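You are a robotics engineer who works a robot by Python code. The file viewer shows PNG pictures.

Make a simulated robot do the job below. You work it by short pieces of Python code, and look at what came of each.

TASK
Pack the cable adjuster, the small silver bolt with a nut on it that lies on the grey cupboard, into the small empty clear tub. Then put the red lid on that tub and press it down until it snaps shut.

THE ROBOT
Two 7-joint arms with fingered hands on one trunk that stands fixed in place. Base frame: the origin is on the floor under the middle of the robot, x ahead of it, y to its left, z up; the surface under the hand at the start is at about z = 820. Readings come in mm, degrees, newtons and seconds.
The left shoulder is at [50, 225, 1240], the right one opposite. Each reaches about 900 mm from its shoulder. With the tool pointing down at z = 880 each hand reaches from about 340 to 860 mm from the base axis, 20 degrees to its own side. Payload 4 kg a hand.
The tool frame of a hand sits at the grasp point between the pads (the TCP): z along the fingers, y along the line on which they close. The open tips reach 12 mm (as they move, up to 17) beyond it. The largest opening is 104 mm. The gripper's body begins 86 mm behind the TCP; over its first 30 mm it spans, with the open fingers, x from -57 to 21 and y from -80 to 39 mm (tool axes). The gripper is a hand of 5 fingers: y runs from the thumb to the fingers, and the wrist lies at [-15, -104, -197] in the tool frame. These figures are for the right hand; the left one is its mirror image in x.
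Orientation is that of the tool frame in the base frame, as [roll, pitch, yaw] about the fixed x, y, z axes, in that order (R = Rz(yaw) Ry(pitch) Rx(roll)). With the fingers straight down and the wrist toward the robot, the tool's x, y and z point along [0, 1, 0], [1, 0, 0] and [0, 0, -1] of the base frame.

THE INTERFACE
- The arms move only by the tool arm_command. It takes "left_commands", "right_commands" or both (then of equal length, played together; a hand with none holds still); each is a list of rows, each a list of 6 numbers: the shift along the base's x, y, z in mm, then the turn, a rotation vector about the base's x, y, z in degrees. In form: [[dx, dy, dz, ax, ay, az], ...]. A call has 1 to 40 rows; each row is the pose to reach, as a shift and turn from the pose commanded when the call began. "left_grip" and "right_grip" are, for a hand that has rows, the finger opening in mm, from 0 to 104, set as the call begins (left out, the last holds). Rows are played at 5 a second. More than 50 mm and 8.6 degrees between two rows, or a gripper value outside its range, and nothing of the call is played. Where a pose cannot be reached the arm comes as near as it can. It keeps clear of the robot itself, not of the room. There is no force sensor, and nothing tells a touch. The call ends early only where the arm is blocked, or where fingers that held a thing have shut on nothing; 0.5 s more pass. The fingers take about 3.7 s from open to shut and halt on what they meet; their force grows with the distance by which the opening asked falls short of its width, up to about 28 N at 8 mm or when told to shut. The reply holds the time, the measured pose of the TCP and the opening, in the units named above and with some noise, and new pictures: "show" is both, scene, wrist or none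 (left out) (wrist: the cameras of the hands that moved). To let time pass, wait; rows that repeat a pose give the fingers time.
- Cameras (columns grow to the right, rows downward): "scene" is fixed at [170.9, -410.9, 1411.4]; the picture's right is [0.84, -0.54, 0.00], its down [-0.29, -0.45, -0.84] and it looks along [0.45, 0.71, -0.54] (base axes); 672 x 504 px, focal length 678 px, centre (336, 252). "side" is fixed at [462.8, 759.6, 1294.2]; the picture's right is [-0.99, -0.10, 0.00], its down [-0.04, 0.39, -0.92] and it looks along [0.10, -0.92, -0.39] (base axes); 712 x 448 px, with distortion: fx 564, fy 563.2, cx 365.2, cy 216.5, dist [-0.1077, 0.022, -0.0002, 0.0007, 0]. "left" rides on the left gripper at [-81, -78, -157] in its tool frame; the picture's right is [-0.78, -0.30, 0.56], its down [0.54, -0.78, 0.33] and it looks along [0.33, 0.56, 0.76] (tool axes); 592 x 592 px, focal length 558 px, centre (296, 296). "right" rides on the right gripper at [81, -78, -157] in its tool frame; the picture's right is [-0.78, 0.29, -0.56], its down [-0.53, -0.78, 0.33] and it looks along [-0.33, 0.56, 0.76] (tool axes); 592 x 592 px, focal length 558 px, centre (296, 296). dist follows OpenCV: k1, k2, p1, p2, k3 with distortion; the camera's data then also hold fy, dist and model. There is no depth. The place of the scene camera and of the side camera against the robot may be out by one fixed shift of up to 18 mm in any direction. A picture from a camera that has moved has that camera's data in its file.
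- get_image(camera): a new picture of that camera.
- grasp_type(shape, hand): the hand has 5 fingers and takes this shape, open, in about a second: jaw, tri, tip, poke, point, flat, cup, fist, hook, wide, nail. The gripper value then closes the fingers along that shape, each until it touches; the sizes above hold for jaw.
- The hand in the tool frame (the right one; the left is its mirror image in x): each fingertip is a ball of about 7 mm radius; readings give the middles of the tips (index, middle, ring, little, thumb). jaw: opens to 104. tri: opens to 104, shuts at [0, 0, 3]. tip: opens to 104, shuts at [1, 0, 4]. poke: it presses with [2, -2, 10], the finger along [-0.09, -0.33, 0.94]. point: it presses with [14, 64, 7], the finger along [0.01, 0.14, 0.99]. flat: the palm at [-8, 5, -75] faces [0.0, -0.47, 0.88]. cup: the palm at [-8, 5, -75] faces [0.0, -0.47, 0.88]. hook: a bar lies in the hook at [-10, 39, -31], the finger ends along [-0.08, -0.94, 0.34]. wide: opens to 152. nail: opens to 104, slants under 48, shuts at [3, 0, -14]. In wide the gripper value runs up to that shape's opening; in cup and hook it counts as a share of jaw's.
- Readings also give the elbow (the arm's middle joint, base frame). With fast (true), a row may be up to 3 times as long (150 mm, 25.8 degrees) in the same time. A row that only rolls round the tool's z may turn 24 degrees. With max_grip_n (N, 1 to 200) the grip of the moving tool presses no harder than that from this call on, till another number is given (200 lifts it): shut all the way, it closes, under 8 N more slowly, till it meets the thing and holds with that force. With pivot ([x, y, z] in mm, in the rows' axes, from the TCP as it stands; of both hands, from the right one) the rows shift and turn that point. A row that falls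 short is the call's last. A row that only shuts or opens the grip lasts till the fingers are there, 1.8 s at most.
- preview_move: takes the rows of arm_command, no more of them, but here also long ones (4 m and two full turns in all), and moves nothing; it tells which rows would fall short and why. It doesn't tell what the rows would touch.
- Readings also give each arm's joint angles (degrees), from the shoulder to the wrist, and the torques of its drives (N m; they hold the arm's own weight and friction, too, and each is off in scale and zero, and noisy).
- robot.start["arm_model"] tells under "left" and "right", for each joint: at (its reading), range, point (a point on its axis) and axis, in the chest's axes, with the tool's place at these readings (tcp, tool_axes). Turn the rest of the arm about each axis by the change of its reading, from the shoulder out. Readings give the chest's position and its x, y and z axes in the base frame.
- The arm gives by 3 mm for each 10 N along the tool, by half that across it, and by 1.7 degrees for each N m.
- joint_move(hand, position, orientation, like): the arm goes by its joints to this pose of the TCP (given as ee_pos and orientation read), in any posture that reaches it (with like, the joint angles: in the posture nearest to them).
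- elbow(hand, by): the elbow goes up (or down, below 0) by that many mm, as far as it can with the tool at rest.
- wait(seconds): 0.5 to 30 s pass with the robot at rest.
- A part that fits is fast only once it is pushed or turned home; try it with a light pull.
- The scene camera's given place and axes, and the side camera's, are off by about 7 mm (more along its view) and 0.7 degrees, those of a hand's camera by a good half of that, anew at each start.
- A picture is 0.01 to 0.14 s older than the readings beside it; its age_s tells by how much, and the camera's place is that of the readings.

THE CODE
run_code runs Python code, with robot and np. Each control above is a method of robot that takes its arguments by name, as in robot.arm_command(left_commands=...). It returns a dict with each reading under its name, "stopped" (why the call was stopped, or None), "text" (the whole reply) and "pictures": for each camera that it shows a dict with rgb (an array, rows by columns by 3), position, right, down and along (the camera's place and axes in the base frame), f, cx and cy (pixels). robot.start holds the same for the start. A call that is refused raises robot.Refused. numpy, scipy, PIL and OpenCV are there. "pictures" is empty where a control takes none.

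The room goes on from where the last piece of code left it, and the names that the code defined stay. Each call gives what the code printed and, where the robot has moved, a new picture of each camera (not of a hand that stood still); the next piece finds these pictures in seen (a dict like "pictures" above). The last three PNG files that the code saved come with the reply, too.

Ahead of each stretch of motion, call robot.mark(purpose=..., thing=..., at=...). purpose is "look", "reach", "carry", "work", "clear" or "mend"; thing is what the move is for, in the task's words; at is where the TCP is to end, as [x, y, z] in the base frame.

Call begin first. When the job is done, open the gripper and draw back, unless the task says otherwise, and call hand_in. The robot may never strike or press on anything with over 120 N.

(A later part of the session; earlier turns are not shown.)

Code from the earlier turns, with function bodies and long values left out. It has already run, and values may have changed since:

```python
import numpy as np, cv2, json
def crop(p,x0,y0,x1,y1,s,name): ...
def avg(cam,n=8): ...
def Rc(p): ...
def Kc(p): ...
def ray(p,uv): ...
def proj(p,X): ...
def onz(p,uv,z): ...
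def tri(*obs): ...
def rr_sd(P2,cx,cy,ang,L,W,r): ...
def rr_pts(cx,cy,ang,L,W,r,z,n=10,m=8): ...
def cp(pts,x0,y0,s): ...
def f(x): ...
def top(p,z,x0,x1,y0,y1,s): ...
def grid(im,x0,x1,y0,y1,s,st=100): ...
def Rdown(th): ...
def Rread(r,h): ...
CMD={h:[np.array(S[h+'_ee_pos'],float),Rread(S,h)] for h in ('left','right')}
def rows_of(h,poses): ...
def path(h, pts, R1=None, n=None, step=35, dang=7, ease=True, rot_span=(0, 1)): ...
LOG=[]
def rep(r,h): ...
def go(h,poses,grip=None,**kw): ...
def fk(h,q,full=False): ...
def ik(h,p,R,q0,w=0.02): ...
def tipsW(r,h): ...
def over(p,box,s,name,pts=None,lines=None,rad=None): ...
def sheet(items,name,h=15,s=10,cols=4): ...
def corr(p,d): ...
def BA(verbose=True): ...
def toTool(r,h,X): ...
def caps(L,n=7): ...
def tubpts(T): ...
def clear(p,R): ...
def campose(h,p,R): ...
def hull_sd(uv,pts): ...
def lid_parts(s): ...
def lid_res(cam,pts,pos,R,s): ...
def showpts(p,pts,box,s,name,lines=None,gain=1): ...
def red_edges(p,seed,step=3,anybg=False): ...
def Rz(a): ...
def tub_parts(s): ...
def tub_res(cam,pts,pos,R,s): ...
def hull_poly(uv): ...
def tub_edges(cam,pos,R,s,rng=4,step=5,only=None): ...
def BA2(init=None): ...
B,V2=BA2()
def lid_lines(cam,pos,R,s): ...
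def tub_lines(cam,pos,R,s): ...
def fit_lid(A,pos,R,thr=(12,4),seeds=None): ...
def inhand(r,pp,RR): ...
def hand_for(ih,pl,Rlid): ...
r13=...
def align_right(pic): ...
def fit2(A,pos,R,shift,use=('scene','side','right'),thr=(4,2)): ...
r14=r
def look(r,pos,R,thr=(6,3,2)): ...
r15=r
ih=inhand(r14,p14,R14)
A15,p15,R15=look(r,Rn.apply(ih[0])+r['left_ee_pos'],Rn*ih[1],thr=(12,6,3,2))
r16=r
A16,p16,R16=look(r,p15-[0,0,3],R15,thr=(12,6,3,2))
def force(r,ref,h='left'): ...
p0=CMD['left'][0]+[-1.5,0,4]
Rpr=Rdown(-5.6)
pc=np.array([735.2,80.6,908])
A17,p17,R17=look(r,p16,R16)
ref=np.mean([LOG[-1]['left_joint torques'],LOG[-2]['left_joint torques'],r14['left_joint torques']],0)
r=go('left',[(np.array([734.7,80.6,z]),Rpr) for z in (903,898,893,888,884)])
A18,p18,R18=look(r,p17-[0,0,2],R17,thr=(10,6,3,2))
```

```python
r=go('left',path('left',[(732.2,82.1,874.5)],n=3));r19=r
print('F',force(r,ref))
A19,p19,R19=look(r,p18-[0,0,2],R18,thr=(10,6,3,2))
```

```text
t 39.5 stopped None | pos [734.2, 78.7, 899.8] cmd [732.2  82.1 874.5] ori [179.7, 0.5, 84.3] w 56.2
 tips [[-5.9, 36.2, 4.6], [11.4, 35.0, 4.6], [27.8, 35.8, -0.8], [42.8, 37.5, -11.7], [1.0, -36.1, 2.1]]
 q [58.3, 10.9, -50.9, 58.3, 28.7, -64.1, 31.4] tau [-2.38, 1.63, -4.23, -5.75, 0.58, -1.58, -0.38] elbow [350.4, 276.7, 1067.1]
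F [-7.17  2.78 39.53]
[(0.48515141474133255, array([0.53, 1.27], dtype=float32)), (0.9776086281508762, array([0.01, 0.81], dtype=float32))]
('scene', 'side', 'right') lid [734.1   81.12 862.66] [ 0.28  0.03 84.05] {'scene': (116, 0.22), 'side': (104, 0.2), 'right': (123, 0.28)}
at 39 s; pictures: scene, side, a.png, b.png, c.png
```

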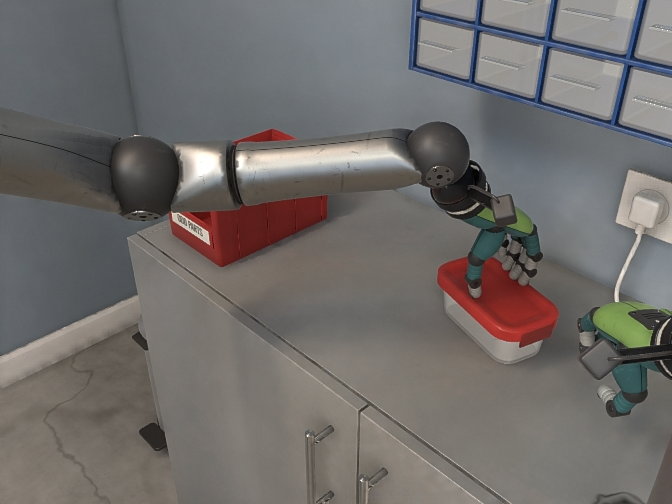

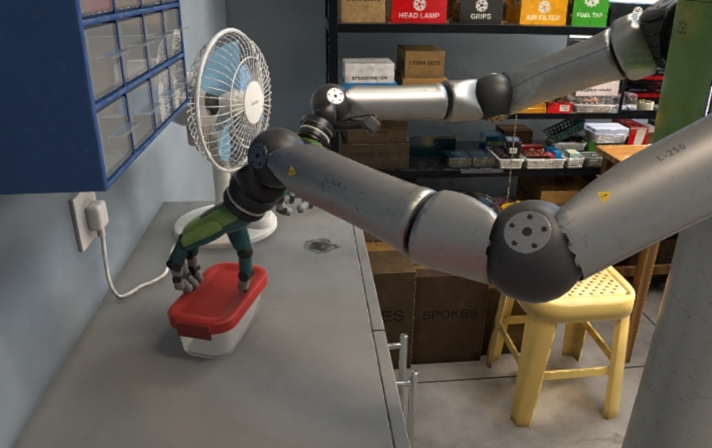

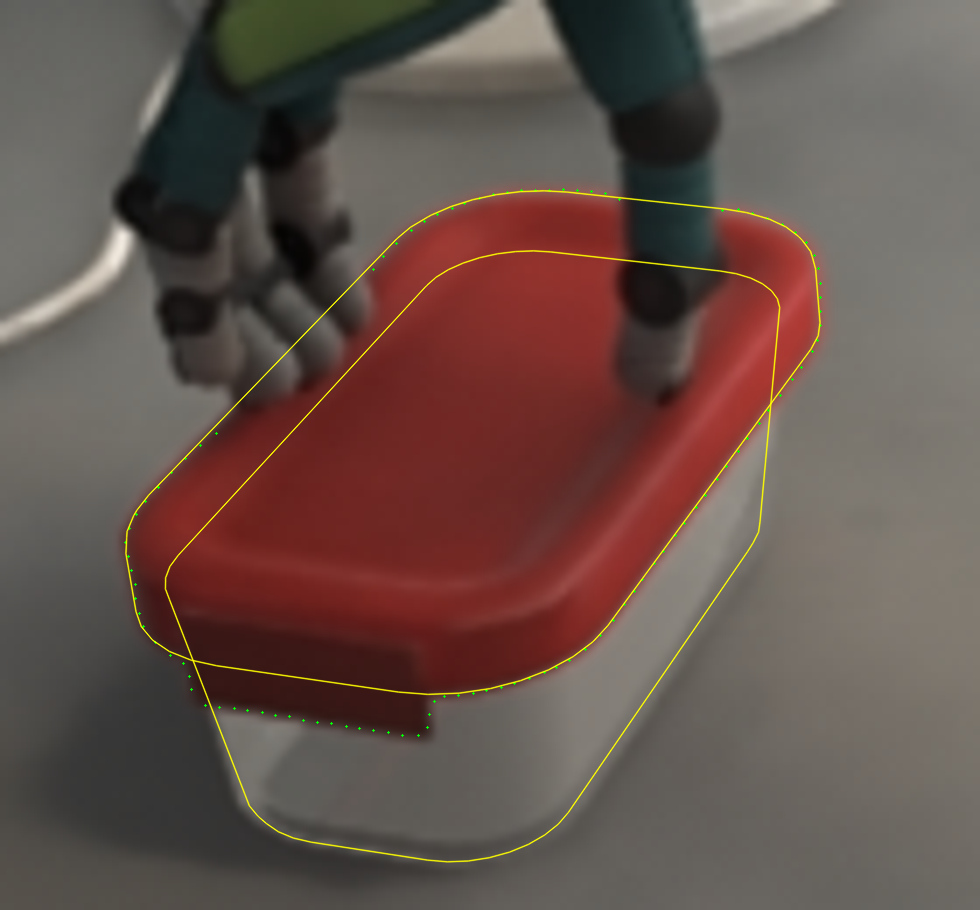

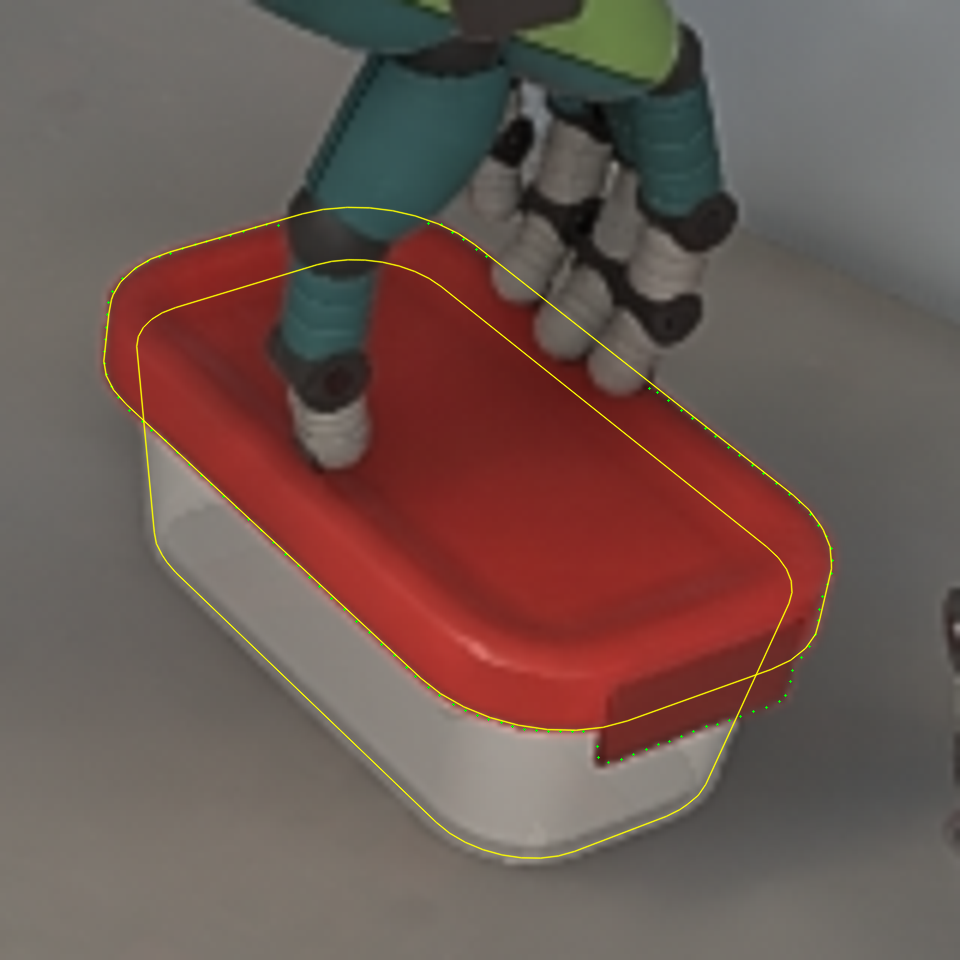

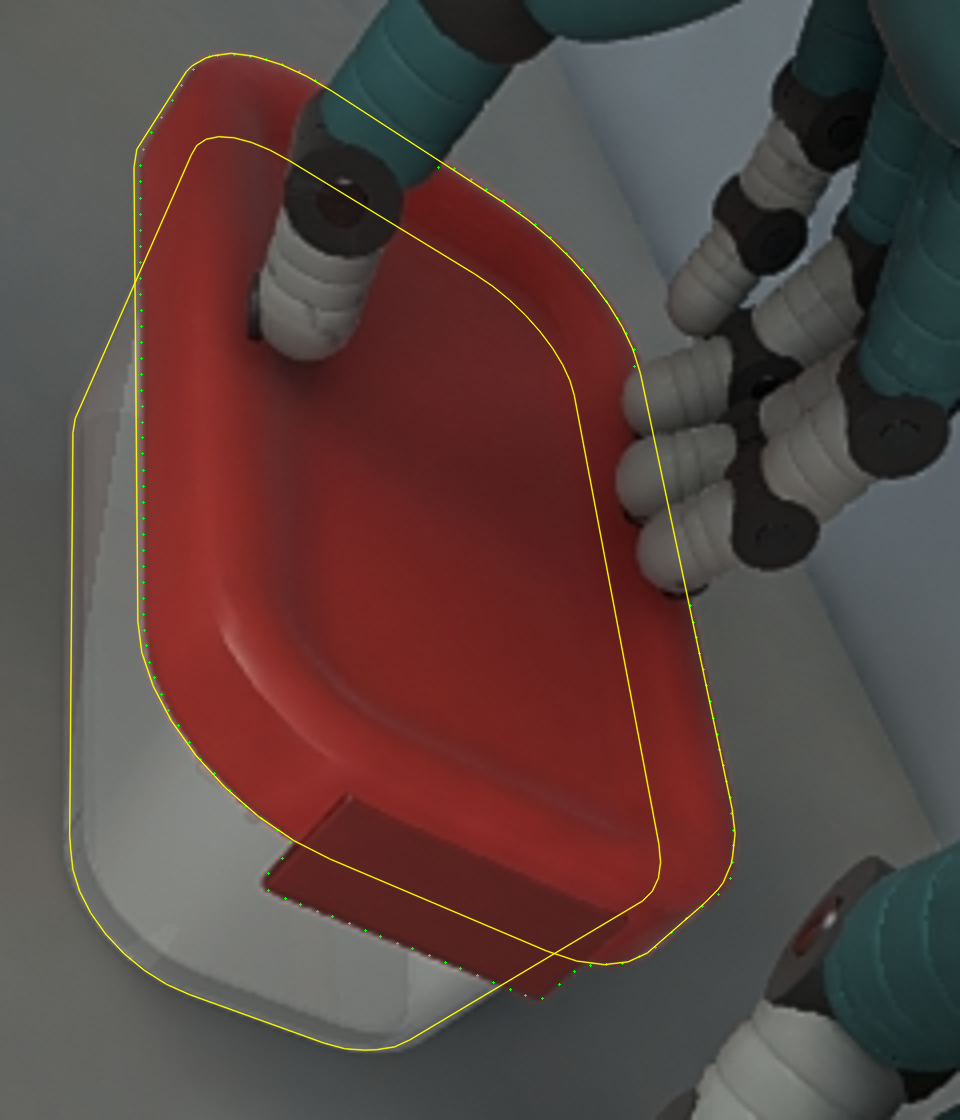

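```python
robot.mark(purpose='reach',thing='red lid',at=[734,78,882])
r=go('left',path('left',[(735.2,80,906)],n=4))
r=go('left',[tuple(CMD['left'])],grip=109);r20=r
A20,p20,R20=look(r,p19,R19,thr=(10,6,3,2))
```

```text
t 40.8 stopped None | pos [735.0, 79.8, 905.3] cmd [735.2  80.  906. ] ori [179.9, 0.1, 84.4] w 53.5
 tips [[-6.1, 34.0, 4.2], [11.4, 35.0, 4.6], [27.8, 35.8, -0.8], [42.8, 37.5, -11.7], [-0.4, -34.1, 3.2]]
 q [58.5, 11.2, -50.6, 59.6, 28.6, -65.6, 31.4] tau [21.66, 0.76, 5.05, 5.51, -0.44, 0.78, -0.01] elbow [352.6, 281.1, 1071.4]
t 43.7 stopped None | pos [734.6, 80.2, 904.9] cmd [735.2  80.  906. ] ori [179.9, 0.1, 84.4] w 107.3
 tips [[-5.4, 57.4, 2.9], [10.4, 61.4, 2.2], [27.9, 62.0, -1.5], [43.0, 60.5, -20.9], [-0.6, -62.4, -0.9]]
 q [58.5, 11.3, -50.6, 59.7, 28.6, -65.6, 31.4] tau [22.11, -0.1, 5.23, 5.19, -0.36, 0.82, -0.05] elbow [352.6, 281.1, 1071.4]
[(0.4920002463541787, array([ 0.16, -0.3 ], dtype=float32)), (0.967486648650573, array([ 0.88, -0.79], dtype=float32))]
('scene', 'side', 'right') lid [733.8   81.16 862.7 ] [ 0.58  0.07 84.04] {'scene': (131, 0.11), 'side': (102, 0.12), 'right': (127, 0.16)}
at 44 s; pictures: scene, left, side, a.png, b.png, c.png
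```

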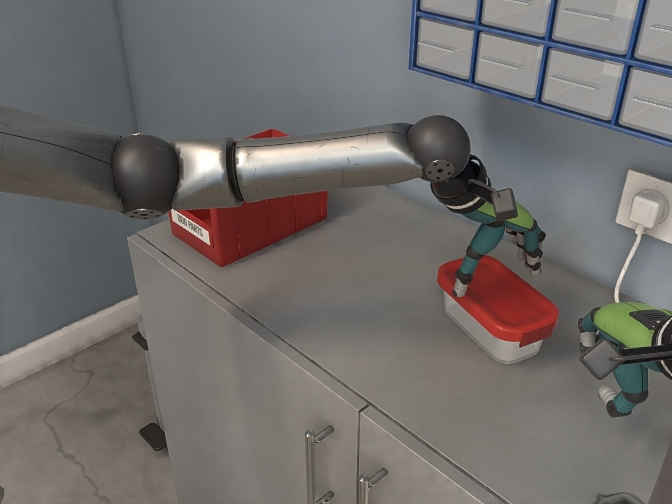

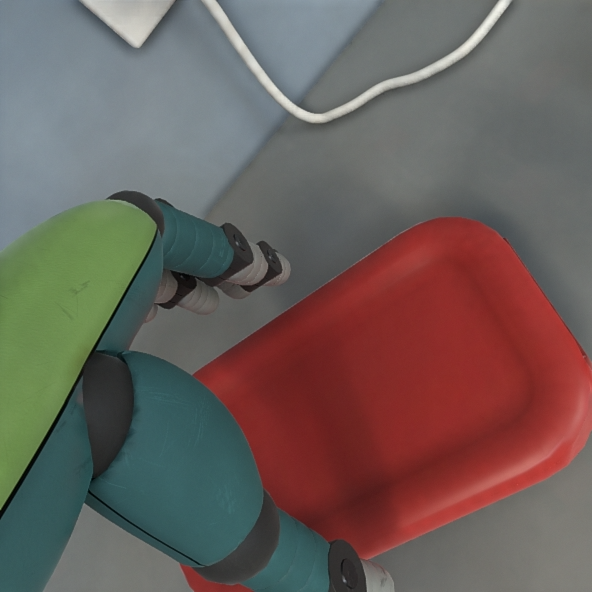

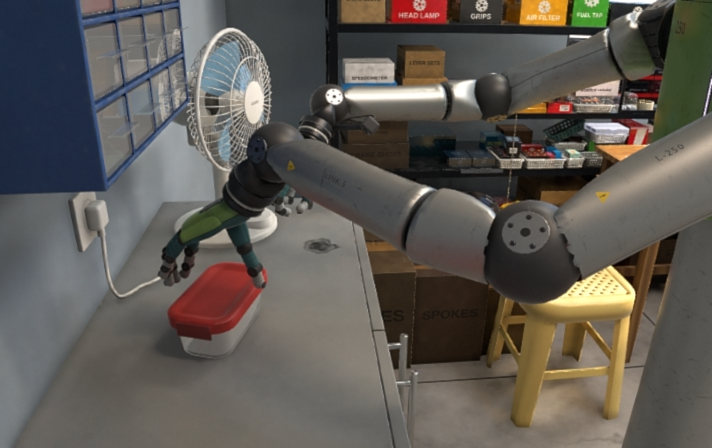

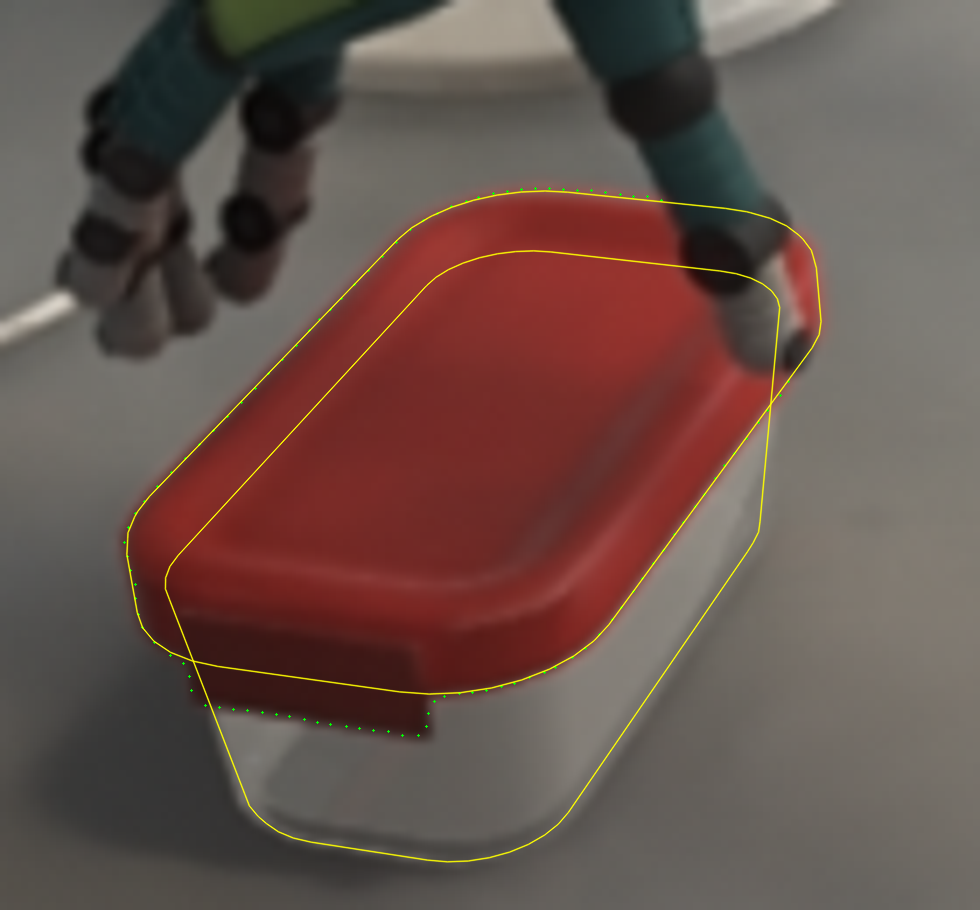

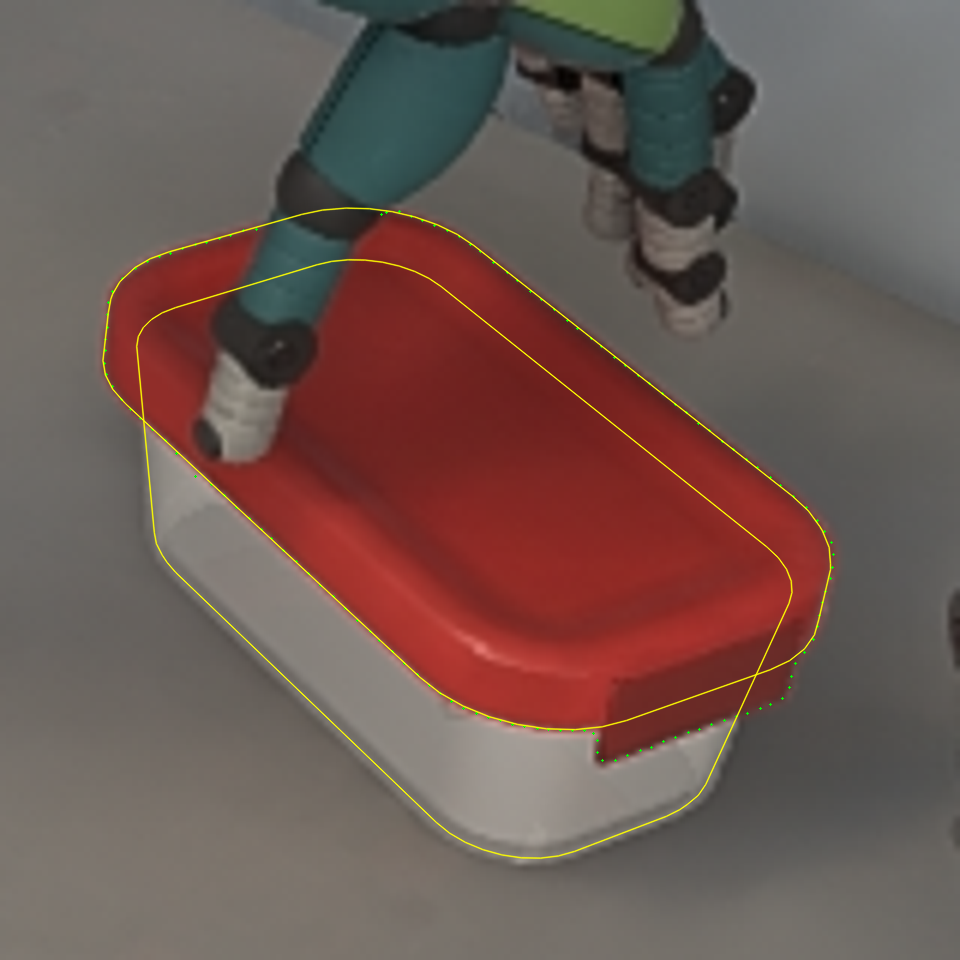

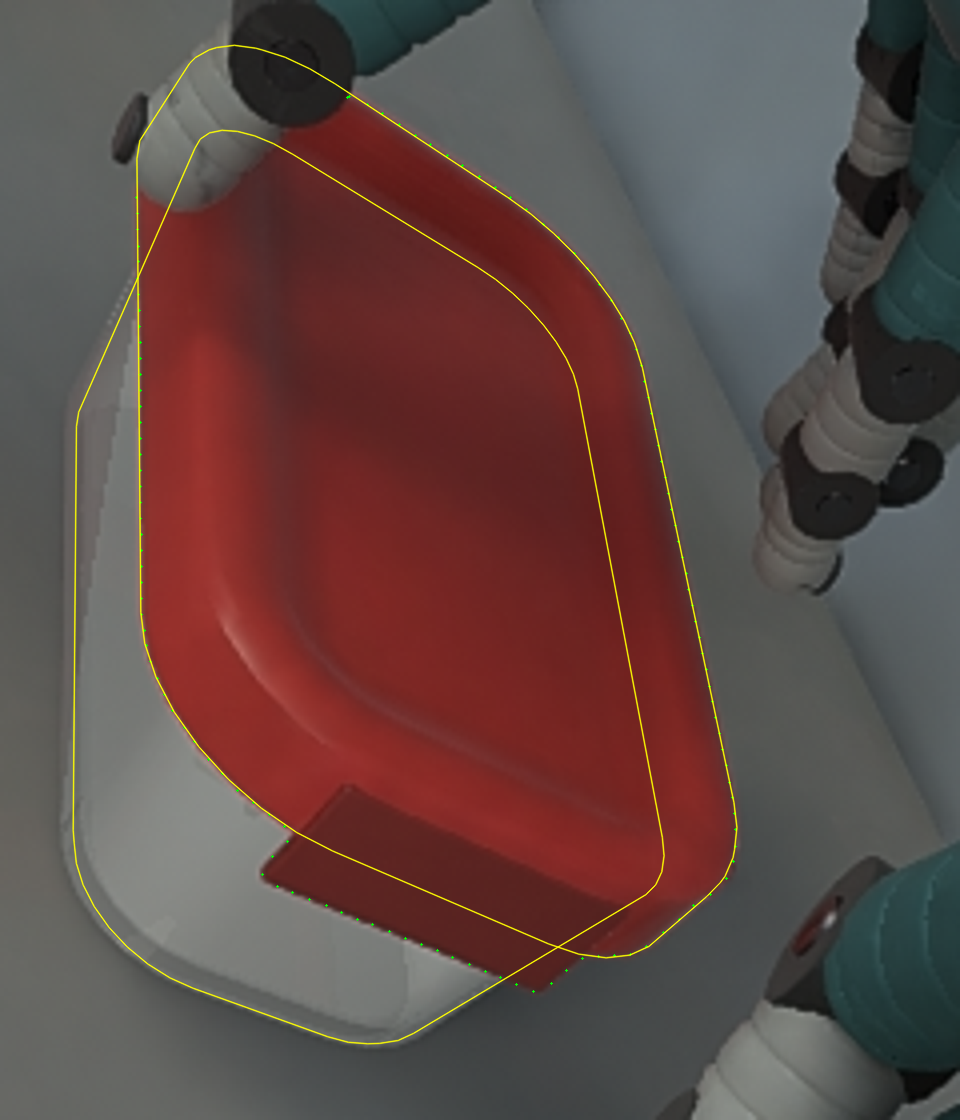

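```python
pg=np.array([736.3,78.8,882.5])
robot.mark(purpose='reach',thing='red lid',at=[736,78.5,882.5])
r=go('left',path('left',[(736.3,78.8,897),pg],n=3))
r=go('left',[(pg,Rpr)],grip=85,max_grip_n=10)
robot.mark(purpose='work',thing='red lid',at=[736,78.5,891])
r=go('left',[(pg+[0,0,dz],Rpr) for dz in (0,0,3,6,9)]);r21=r
A21,p21,R21=look(r,p20+[0,0,8],R20,thr=(14,8,4,2))
```

```text
t 44.8 stopped None | pos [736.8, 78.9, 881.6] cmd [736.3  78.8 882.5] ori [179.8, 0.1, 84.4] w 107.2
 tips [[-6.1, 59.0, 2.4], [10.4, 61.4, 2.2], [27.9, 62.0, -1.5], [43.0, 60.5, -20.9], [-0.6, -62.4, -0.9]]
 q [57.2, 10.3, -50.9, 57.1, 27.5, -62.5, 31.2] tau [21.26, 0.36, 4.62, 5.61, -0.38, 0.68, -0.01] elbow [349.1, 274.0, 1063.2]
t 45.7 stopped None | pos [736.7, 78.9, 882.0] cmd [736.3  78.8 882.5] ori [179.9, 0.1, 84.4] w 102.5
 tips [[-5.9, 56.1, 4.0], [10.6, 58.2, 3.8], [27.4, 53.2, 0.1], [42.9, 49.7, -15.5], [-0.1, -58.0, 2.0]]
 q [57.2, 10.3, -50.9, 57.1, 27.6, -62.6, 31.2] tau [21.73, -0.14, 4.7, 4.57, -0.27, 0.64, -0.04] elbow [349.8, 272.3, 1063.2]
t 47.1 stopped None | pos [735.9, 76.9, 892.2] cmd [736.3  78.8 891.5] ori [179.9, 0.1, 84.4] w 96.6
 tips [[-6.2, 55.3, 4.5], [11.2, 54.8, 4.6], [27.4, 53.2, 0.1], [42.0, 49.2, -15.1], [0.7, -56.7, 2.7]]
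 q [58.3, 10.9, -52.2, 58.0, 28.8, -63.5, 32.0] tau [22.51, 0.49, 5.42, 5.61, -0.46, 0.88, -0.01] elbow [352.0, 274.5, 1066.9]
Traceback (most recent call last):
  File "code40", line 8, in <module>
    A21,p21,R21=look(r,p20+[0,0,8],R20,thr=(14,8,4,2))
                ~~~~^^^^^^^^^^^^^^^^^^^^^^^^^^^^^^^^^^
  File "code33", line 12, in look
    A={c:avg(c,6) for c in ['scene','side','right']};al=align_right(A['right']);print(al)
                                                        ~~~~~~~~~~~^^^^^^^^^^^^
  File "code32", line 8, in align_right
    W=np.eye(2,3,dtype='f4');cc,W=cv2.findTransformECC(a[y0:y1,x0:x1],b[y0:y1,x0:x1],W,cv2.MOTION_TRANSLATION);out.append((cc,W[:,2]))
                                  ~~~~~~~~~~~~~~~~~~~~^^^^^^^^^^^^^^^^^^^^^^^^^^^^^^^^^^^^^^^^^^^^^^^^^^^^^^^^
cv2.error: OpenCV(4.12.0) /io/opencv/modules/video/src/ecc.cpp:589: error: (-7:Iterations do not converge) The algorithm stopped before its convergence. The correlation is going to be minimized. Images may be uncorrelated or non-overlapped in function 'findTransformECC'
at 47 s; pictures: scene, left, side
```

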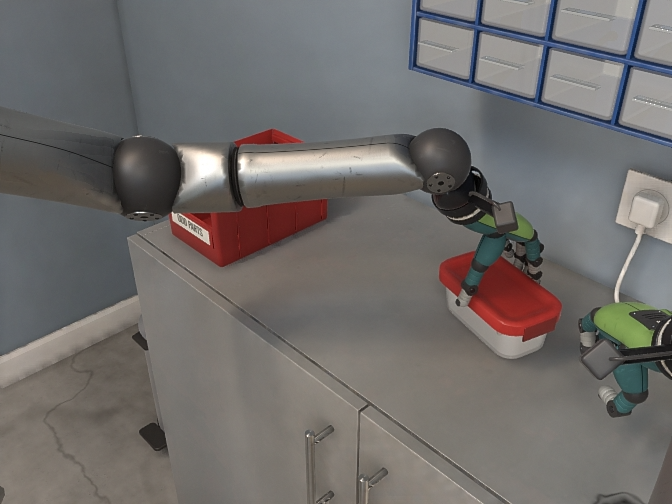

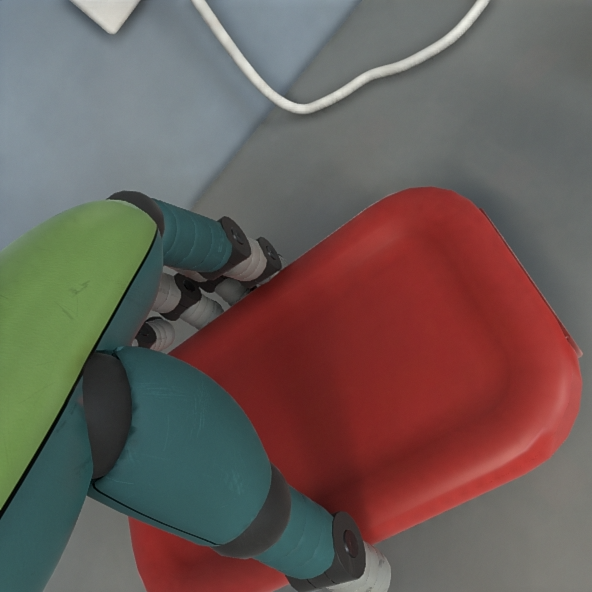

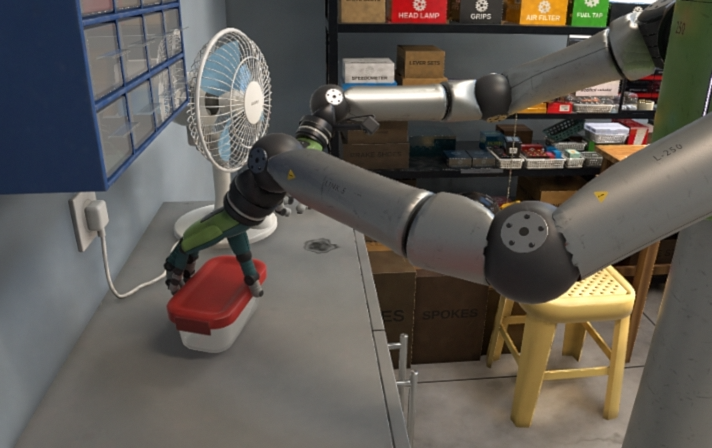

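```python
def align_right(pic):
    a=cv2.cvtColor(V2['R7']['rgb'],cv2.COLOR_RGB2GRAY).astype('f4');b=cv2.cvtColor(pic['rgb'],cv2.COLOR_RGB2GRAY).astype('f4')
    hp=lambda x:cv2.GaussianBlur(x,(0,0),1)-cv2.GaussianBlur(x,(0,0),3)
    a,b=hp(a),hp(b);x0,y0,x1,y1=520,130,588,235
    cc,W=cv2.findTransformECC(a[y0:y1,x0:x1],b[y0:y1,x0:x1],np.eye(2,3,dtype='f4'),cv2.MOTION_TRANSLATION)
    return [(cc,W[:,2])]*2
A21,p21,R21=look(r,p20+[0,0,9],R20,thr=(14,8,4,2))
```

```text
[(0.9692578044496875, array([ 0.81, -0.9 ], dtype=float32)), (0.9692578044496875, array([ 0.81, -0.9 ], dtype=float32))]
('scene', 'side', 'right') lid [735.    79.17 871.36] [-0.66  1.1  84.09] {'scene': (128, 0.14), 'side': (97, 0.15), 'right': (112, 0.16)}
at 47 s; pictures: a.png, b.png, c.png
```

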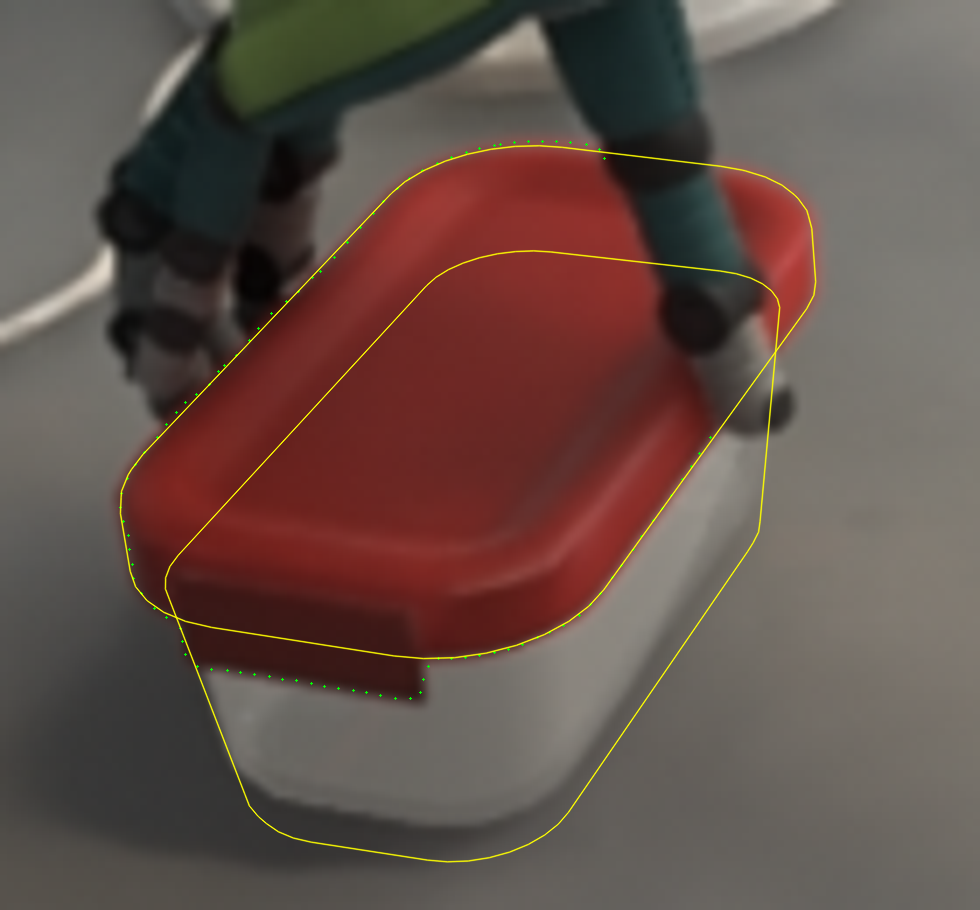

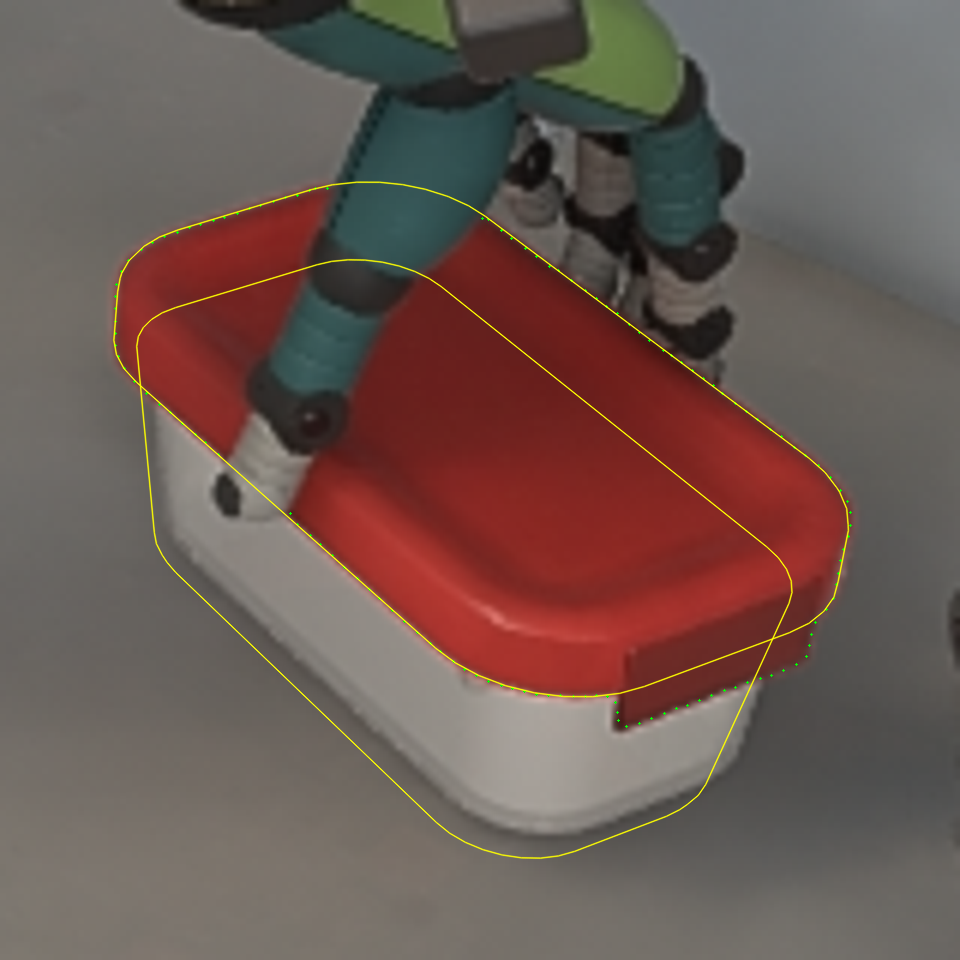

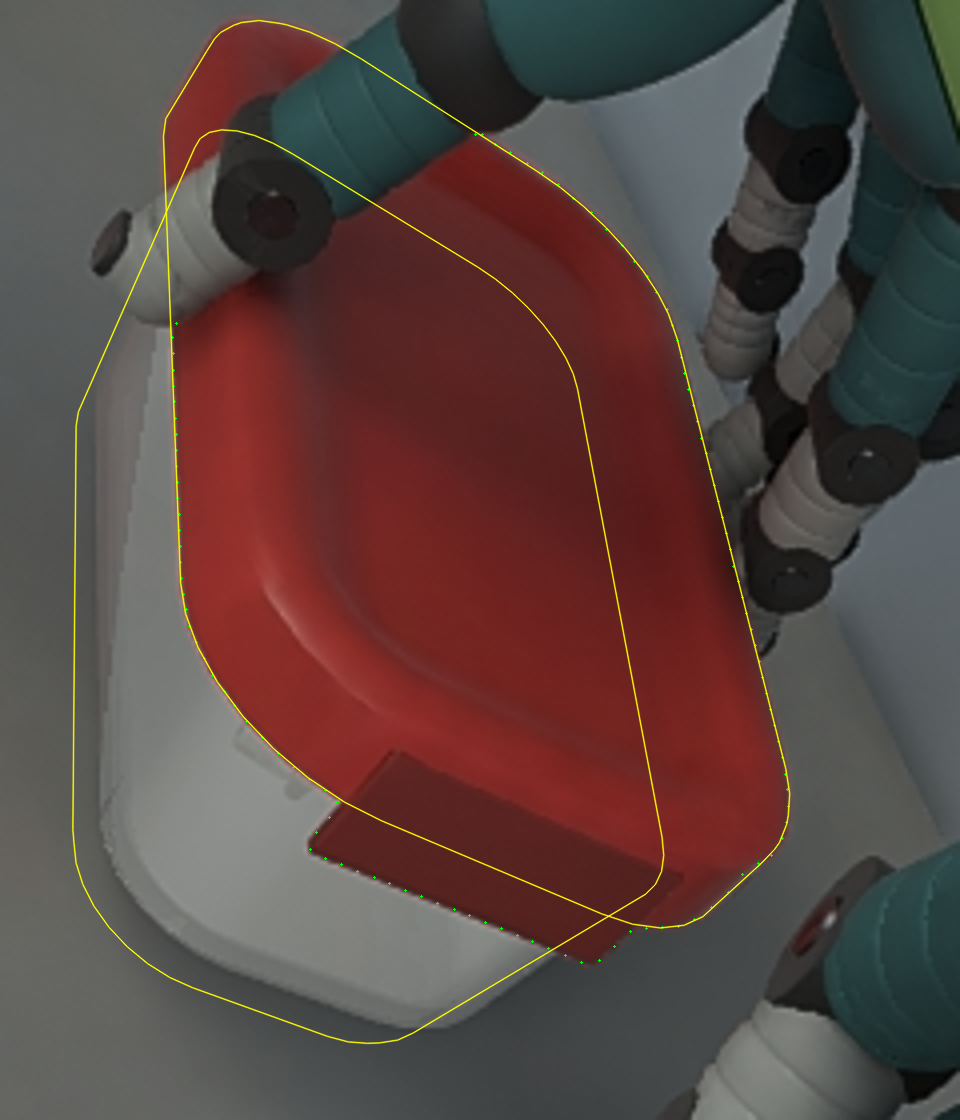

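```python
robot.mark(purpose='carry',thing='small clear tub',at=[736,78.5,882])
r=go('left',path('left',[pg+[0,0,-0.5]],n=3));print('F',force(r,ref))
robot.mark(purpose='clear',thing='red lid',at=[620,200,1010])
r=go('left',[tuple(CMD['left'])],grip=114,max_grip_n=200)
if r['left_gripper_width']<106:
    r=robot.wait(seconds=0.5);rep(r,'left')
up=[(pg+[0,0,10],Rpr),(pg+[-1,0,28],Rpr)]
sv=CMD['left'];CMD['left']=list(up[-1]);ps=up+path('left',[(728,85,980),(620,200,1010)],step=38);CMD['left']=sv
pv=robot.preview_move(left_commands=rows_of('left',ps))['text'];print(pv)
if 'short' not in pv:
    r=go('left',ps)
A22,p22,R22=look(r,p20,R20,thr=(14,8,4,2))
```

```text
t 48.2 stopped None | pos [737.7, 78.2, 881.2] cmd [736.3  78.8 882. ] ori [180.0, 0.1, 84.4] w 94.0
 tips [[-5.8, 54.7, 4.3], [11.2, 54.8, 4.6], [27.4, 53.2, 0.1], [43.6, 48.7, -15.0], [0.7, -56.7, 2.7]]
 q [58.0, 10.4, -52.2, 56.4, 28.6, -62.2, 31.7] tau [22.16, -0.05, 4.84, 5.24, -0.46, 0.96, 0.0] elbow [351.4, 271.3, 1067.2]
F [-1.22  0.55  0.95]
t 49.7 stopped None | pos [737.6, 78.3, 881.3] cmd [736.3  78.8 882. ] ori [179.9, 0.1, 84.4] w 112.2
 tips [[-5.9, 61.1, 1.9], [10.8, 63.9, 1.3], [28.0, 65.0, -2.8], [42.7, 62.1, -21.7], [0.1, -64.1, -1.2]]
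 q [57.9, 10.4, -52.2, 56.5, 28.5, -62.1, 31.8] tau [22.33, -0.33, 4.98, 5.09, -0.38, 0.82, -0.05] elbow [350.7, 274.6, 1066.4]
every row is in reach
left fingertips at the last pose, as now bent (base frame): [[680.0, 188.0, 1008.0], [685.0, 205.0, 1009.0], [687.0, 222.0, 1013.0], [686.0, 237.0, 1032.0], [556.0, 206.0, 1011.0]]
t 52.0 stopped None | pos [621.4, 201.6, 1010.2] cmd [ 620.  200. 1010.] ori [179.8, 0.1, 84.4] w 112.3
 tips [[-5.9, 61.1, 1.9], [10.8, 63.9, 1.3], [28.0, 65.0, -2.8], [42.7, 62.1, -21.7], [-0.5, -64.6, -0.9]]
 q [52.6, 36.8, -42.1, 99.5, 40.3, -84.5, 34.4] tau [18.33, 3.45, 6.88, 3.2, -0.37, 0.7, -0.06] elbow [290.2, 425.2, 1074.7]
[(0.970433235890924, array([ 0.71, -0.82], dtype=float32)), (0.970433235890924, array([ 0.71, -0.82], dtype=float32))]
('scene', 'side', 'right') lid [735.05  80.1  862.81] [ 0.62  0.1  83.57] {'scene': (140, 0.11), 'side': (121, 0.12), 'right': (144, 0.18)}
at 52 s; pictures: scene, left, side, a.png, b.png, c.png
```

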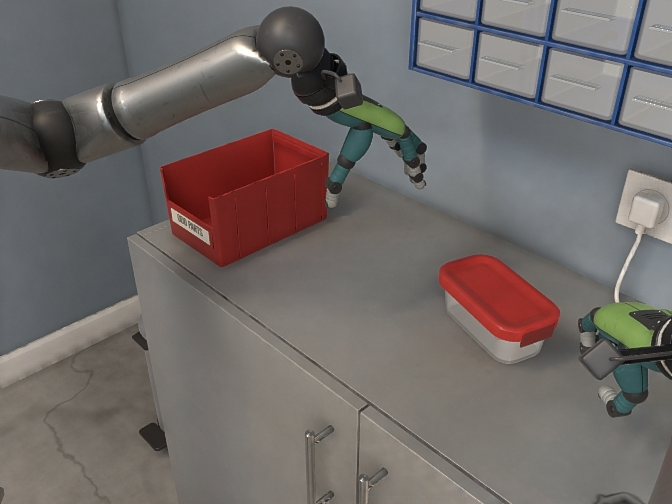

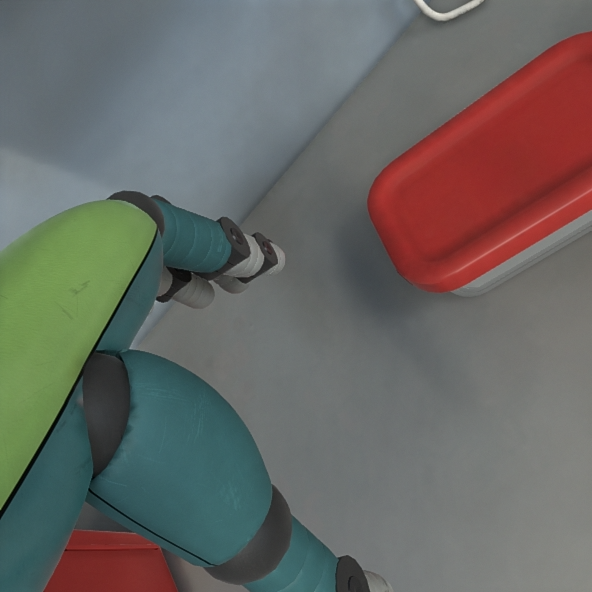

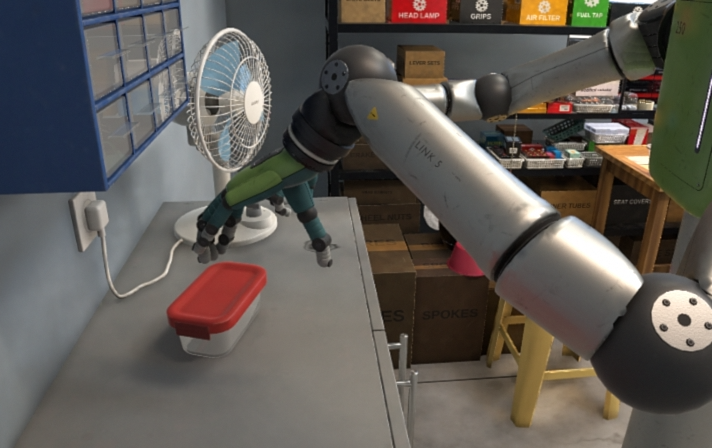

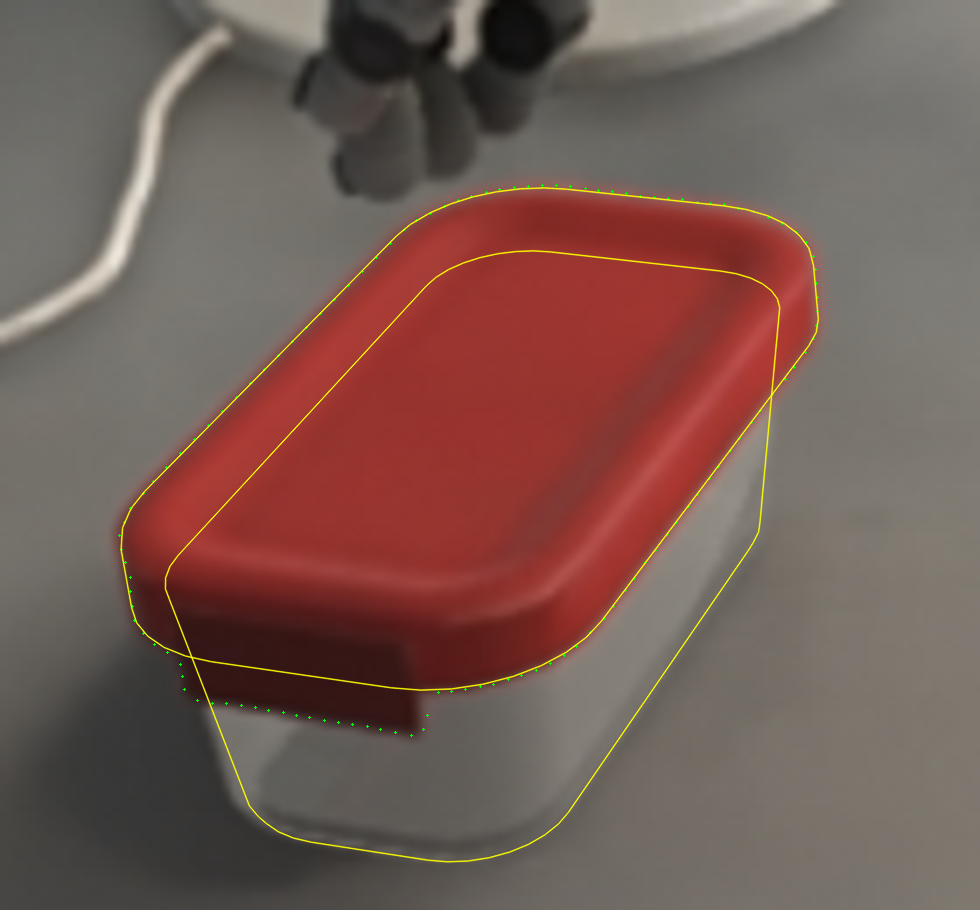

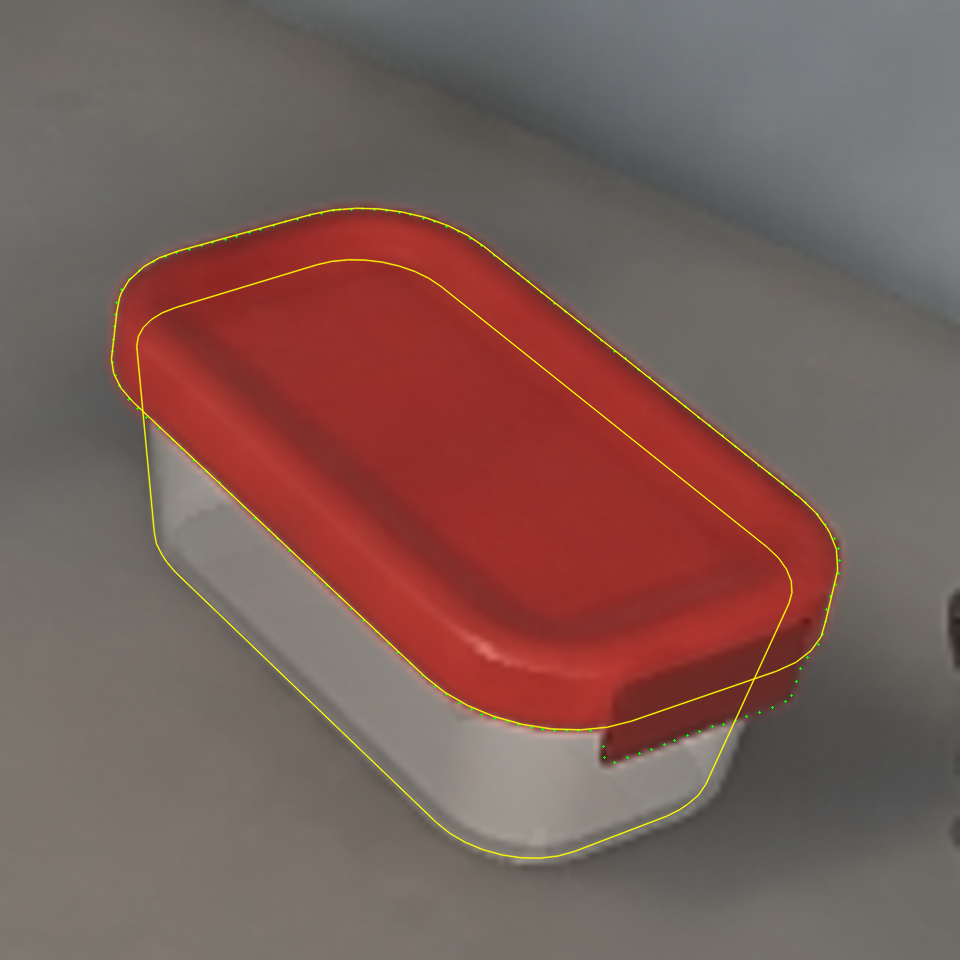

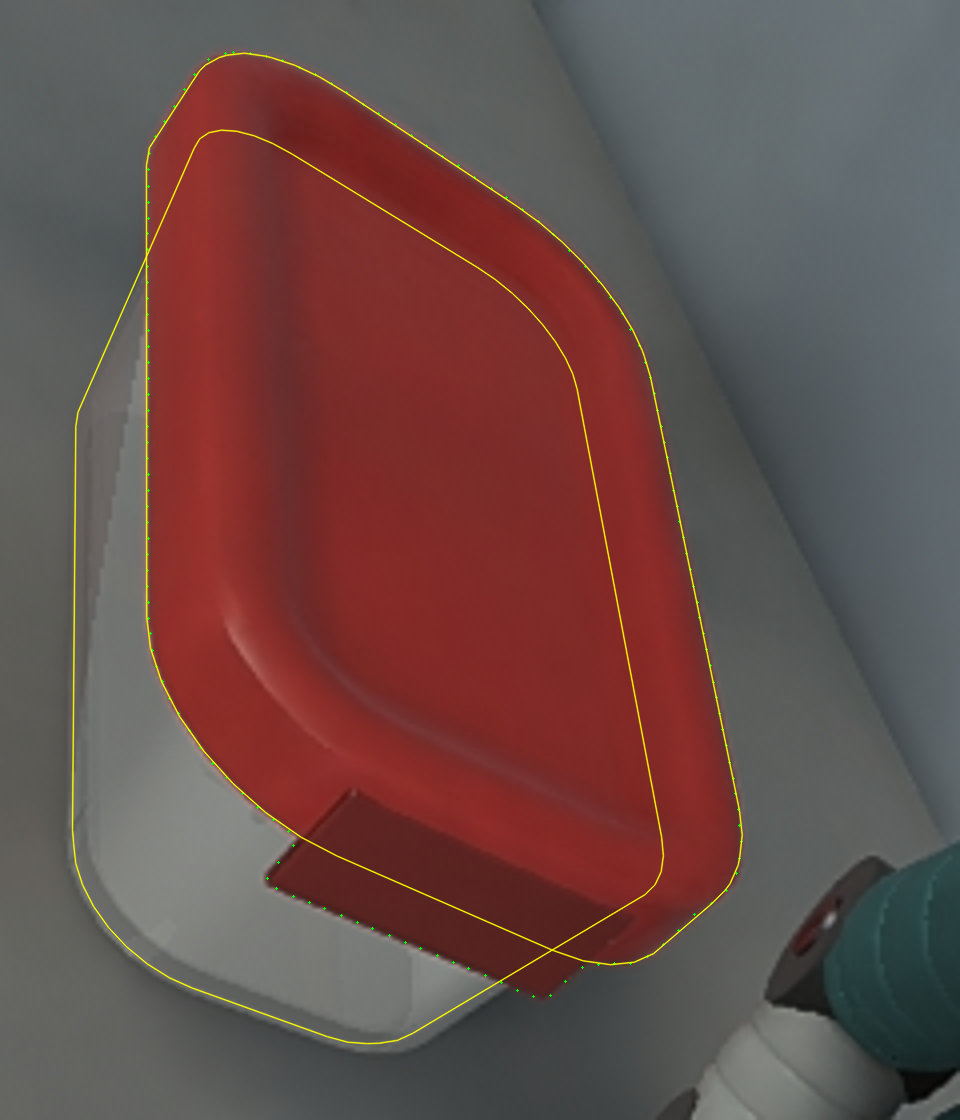

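Request:
hand_in()

```text
Handed in.
```

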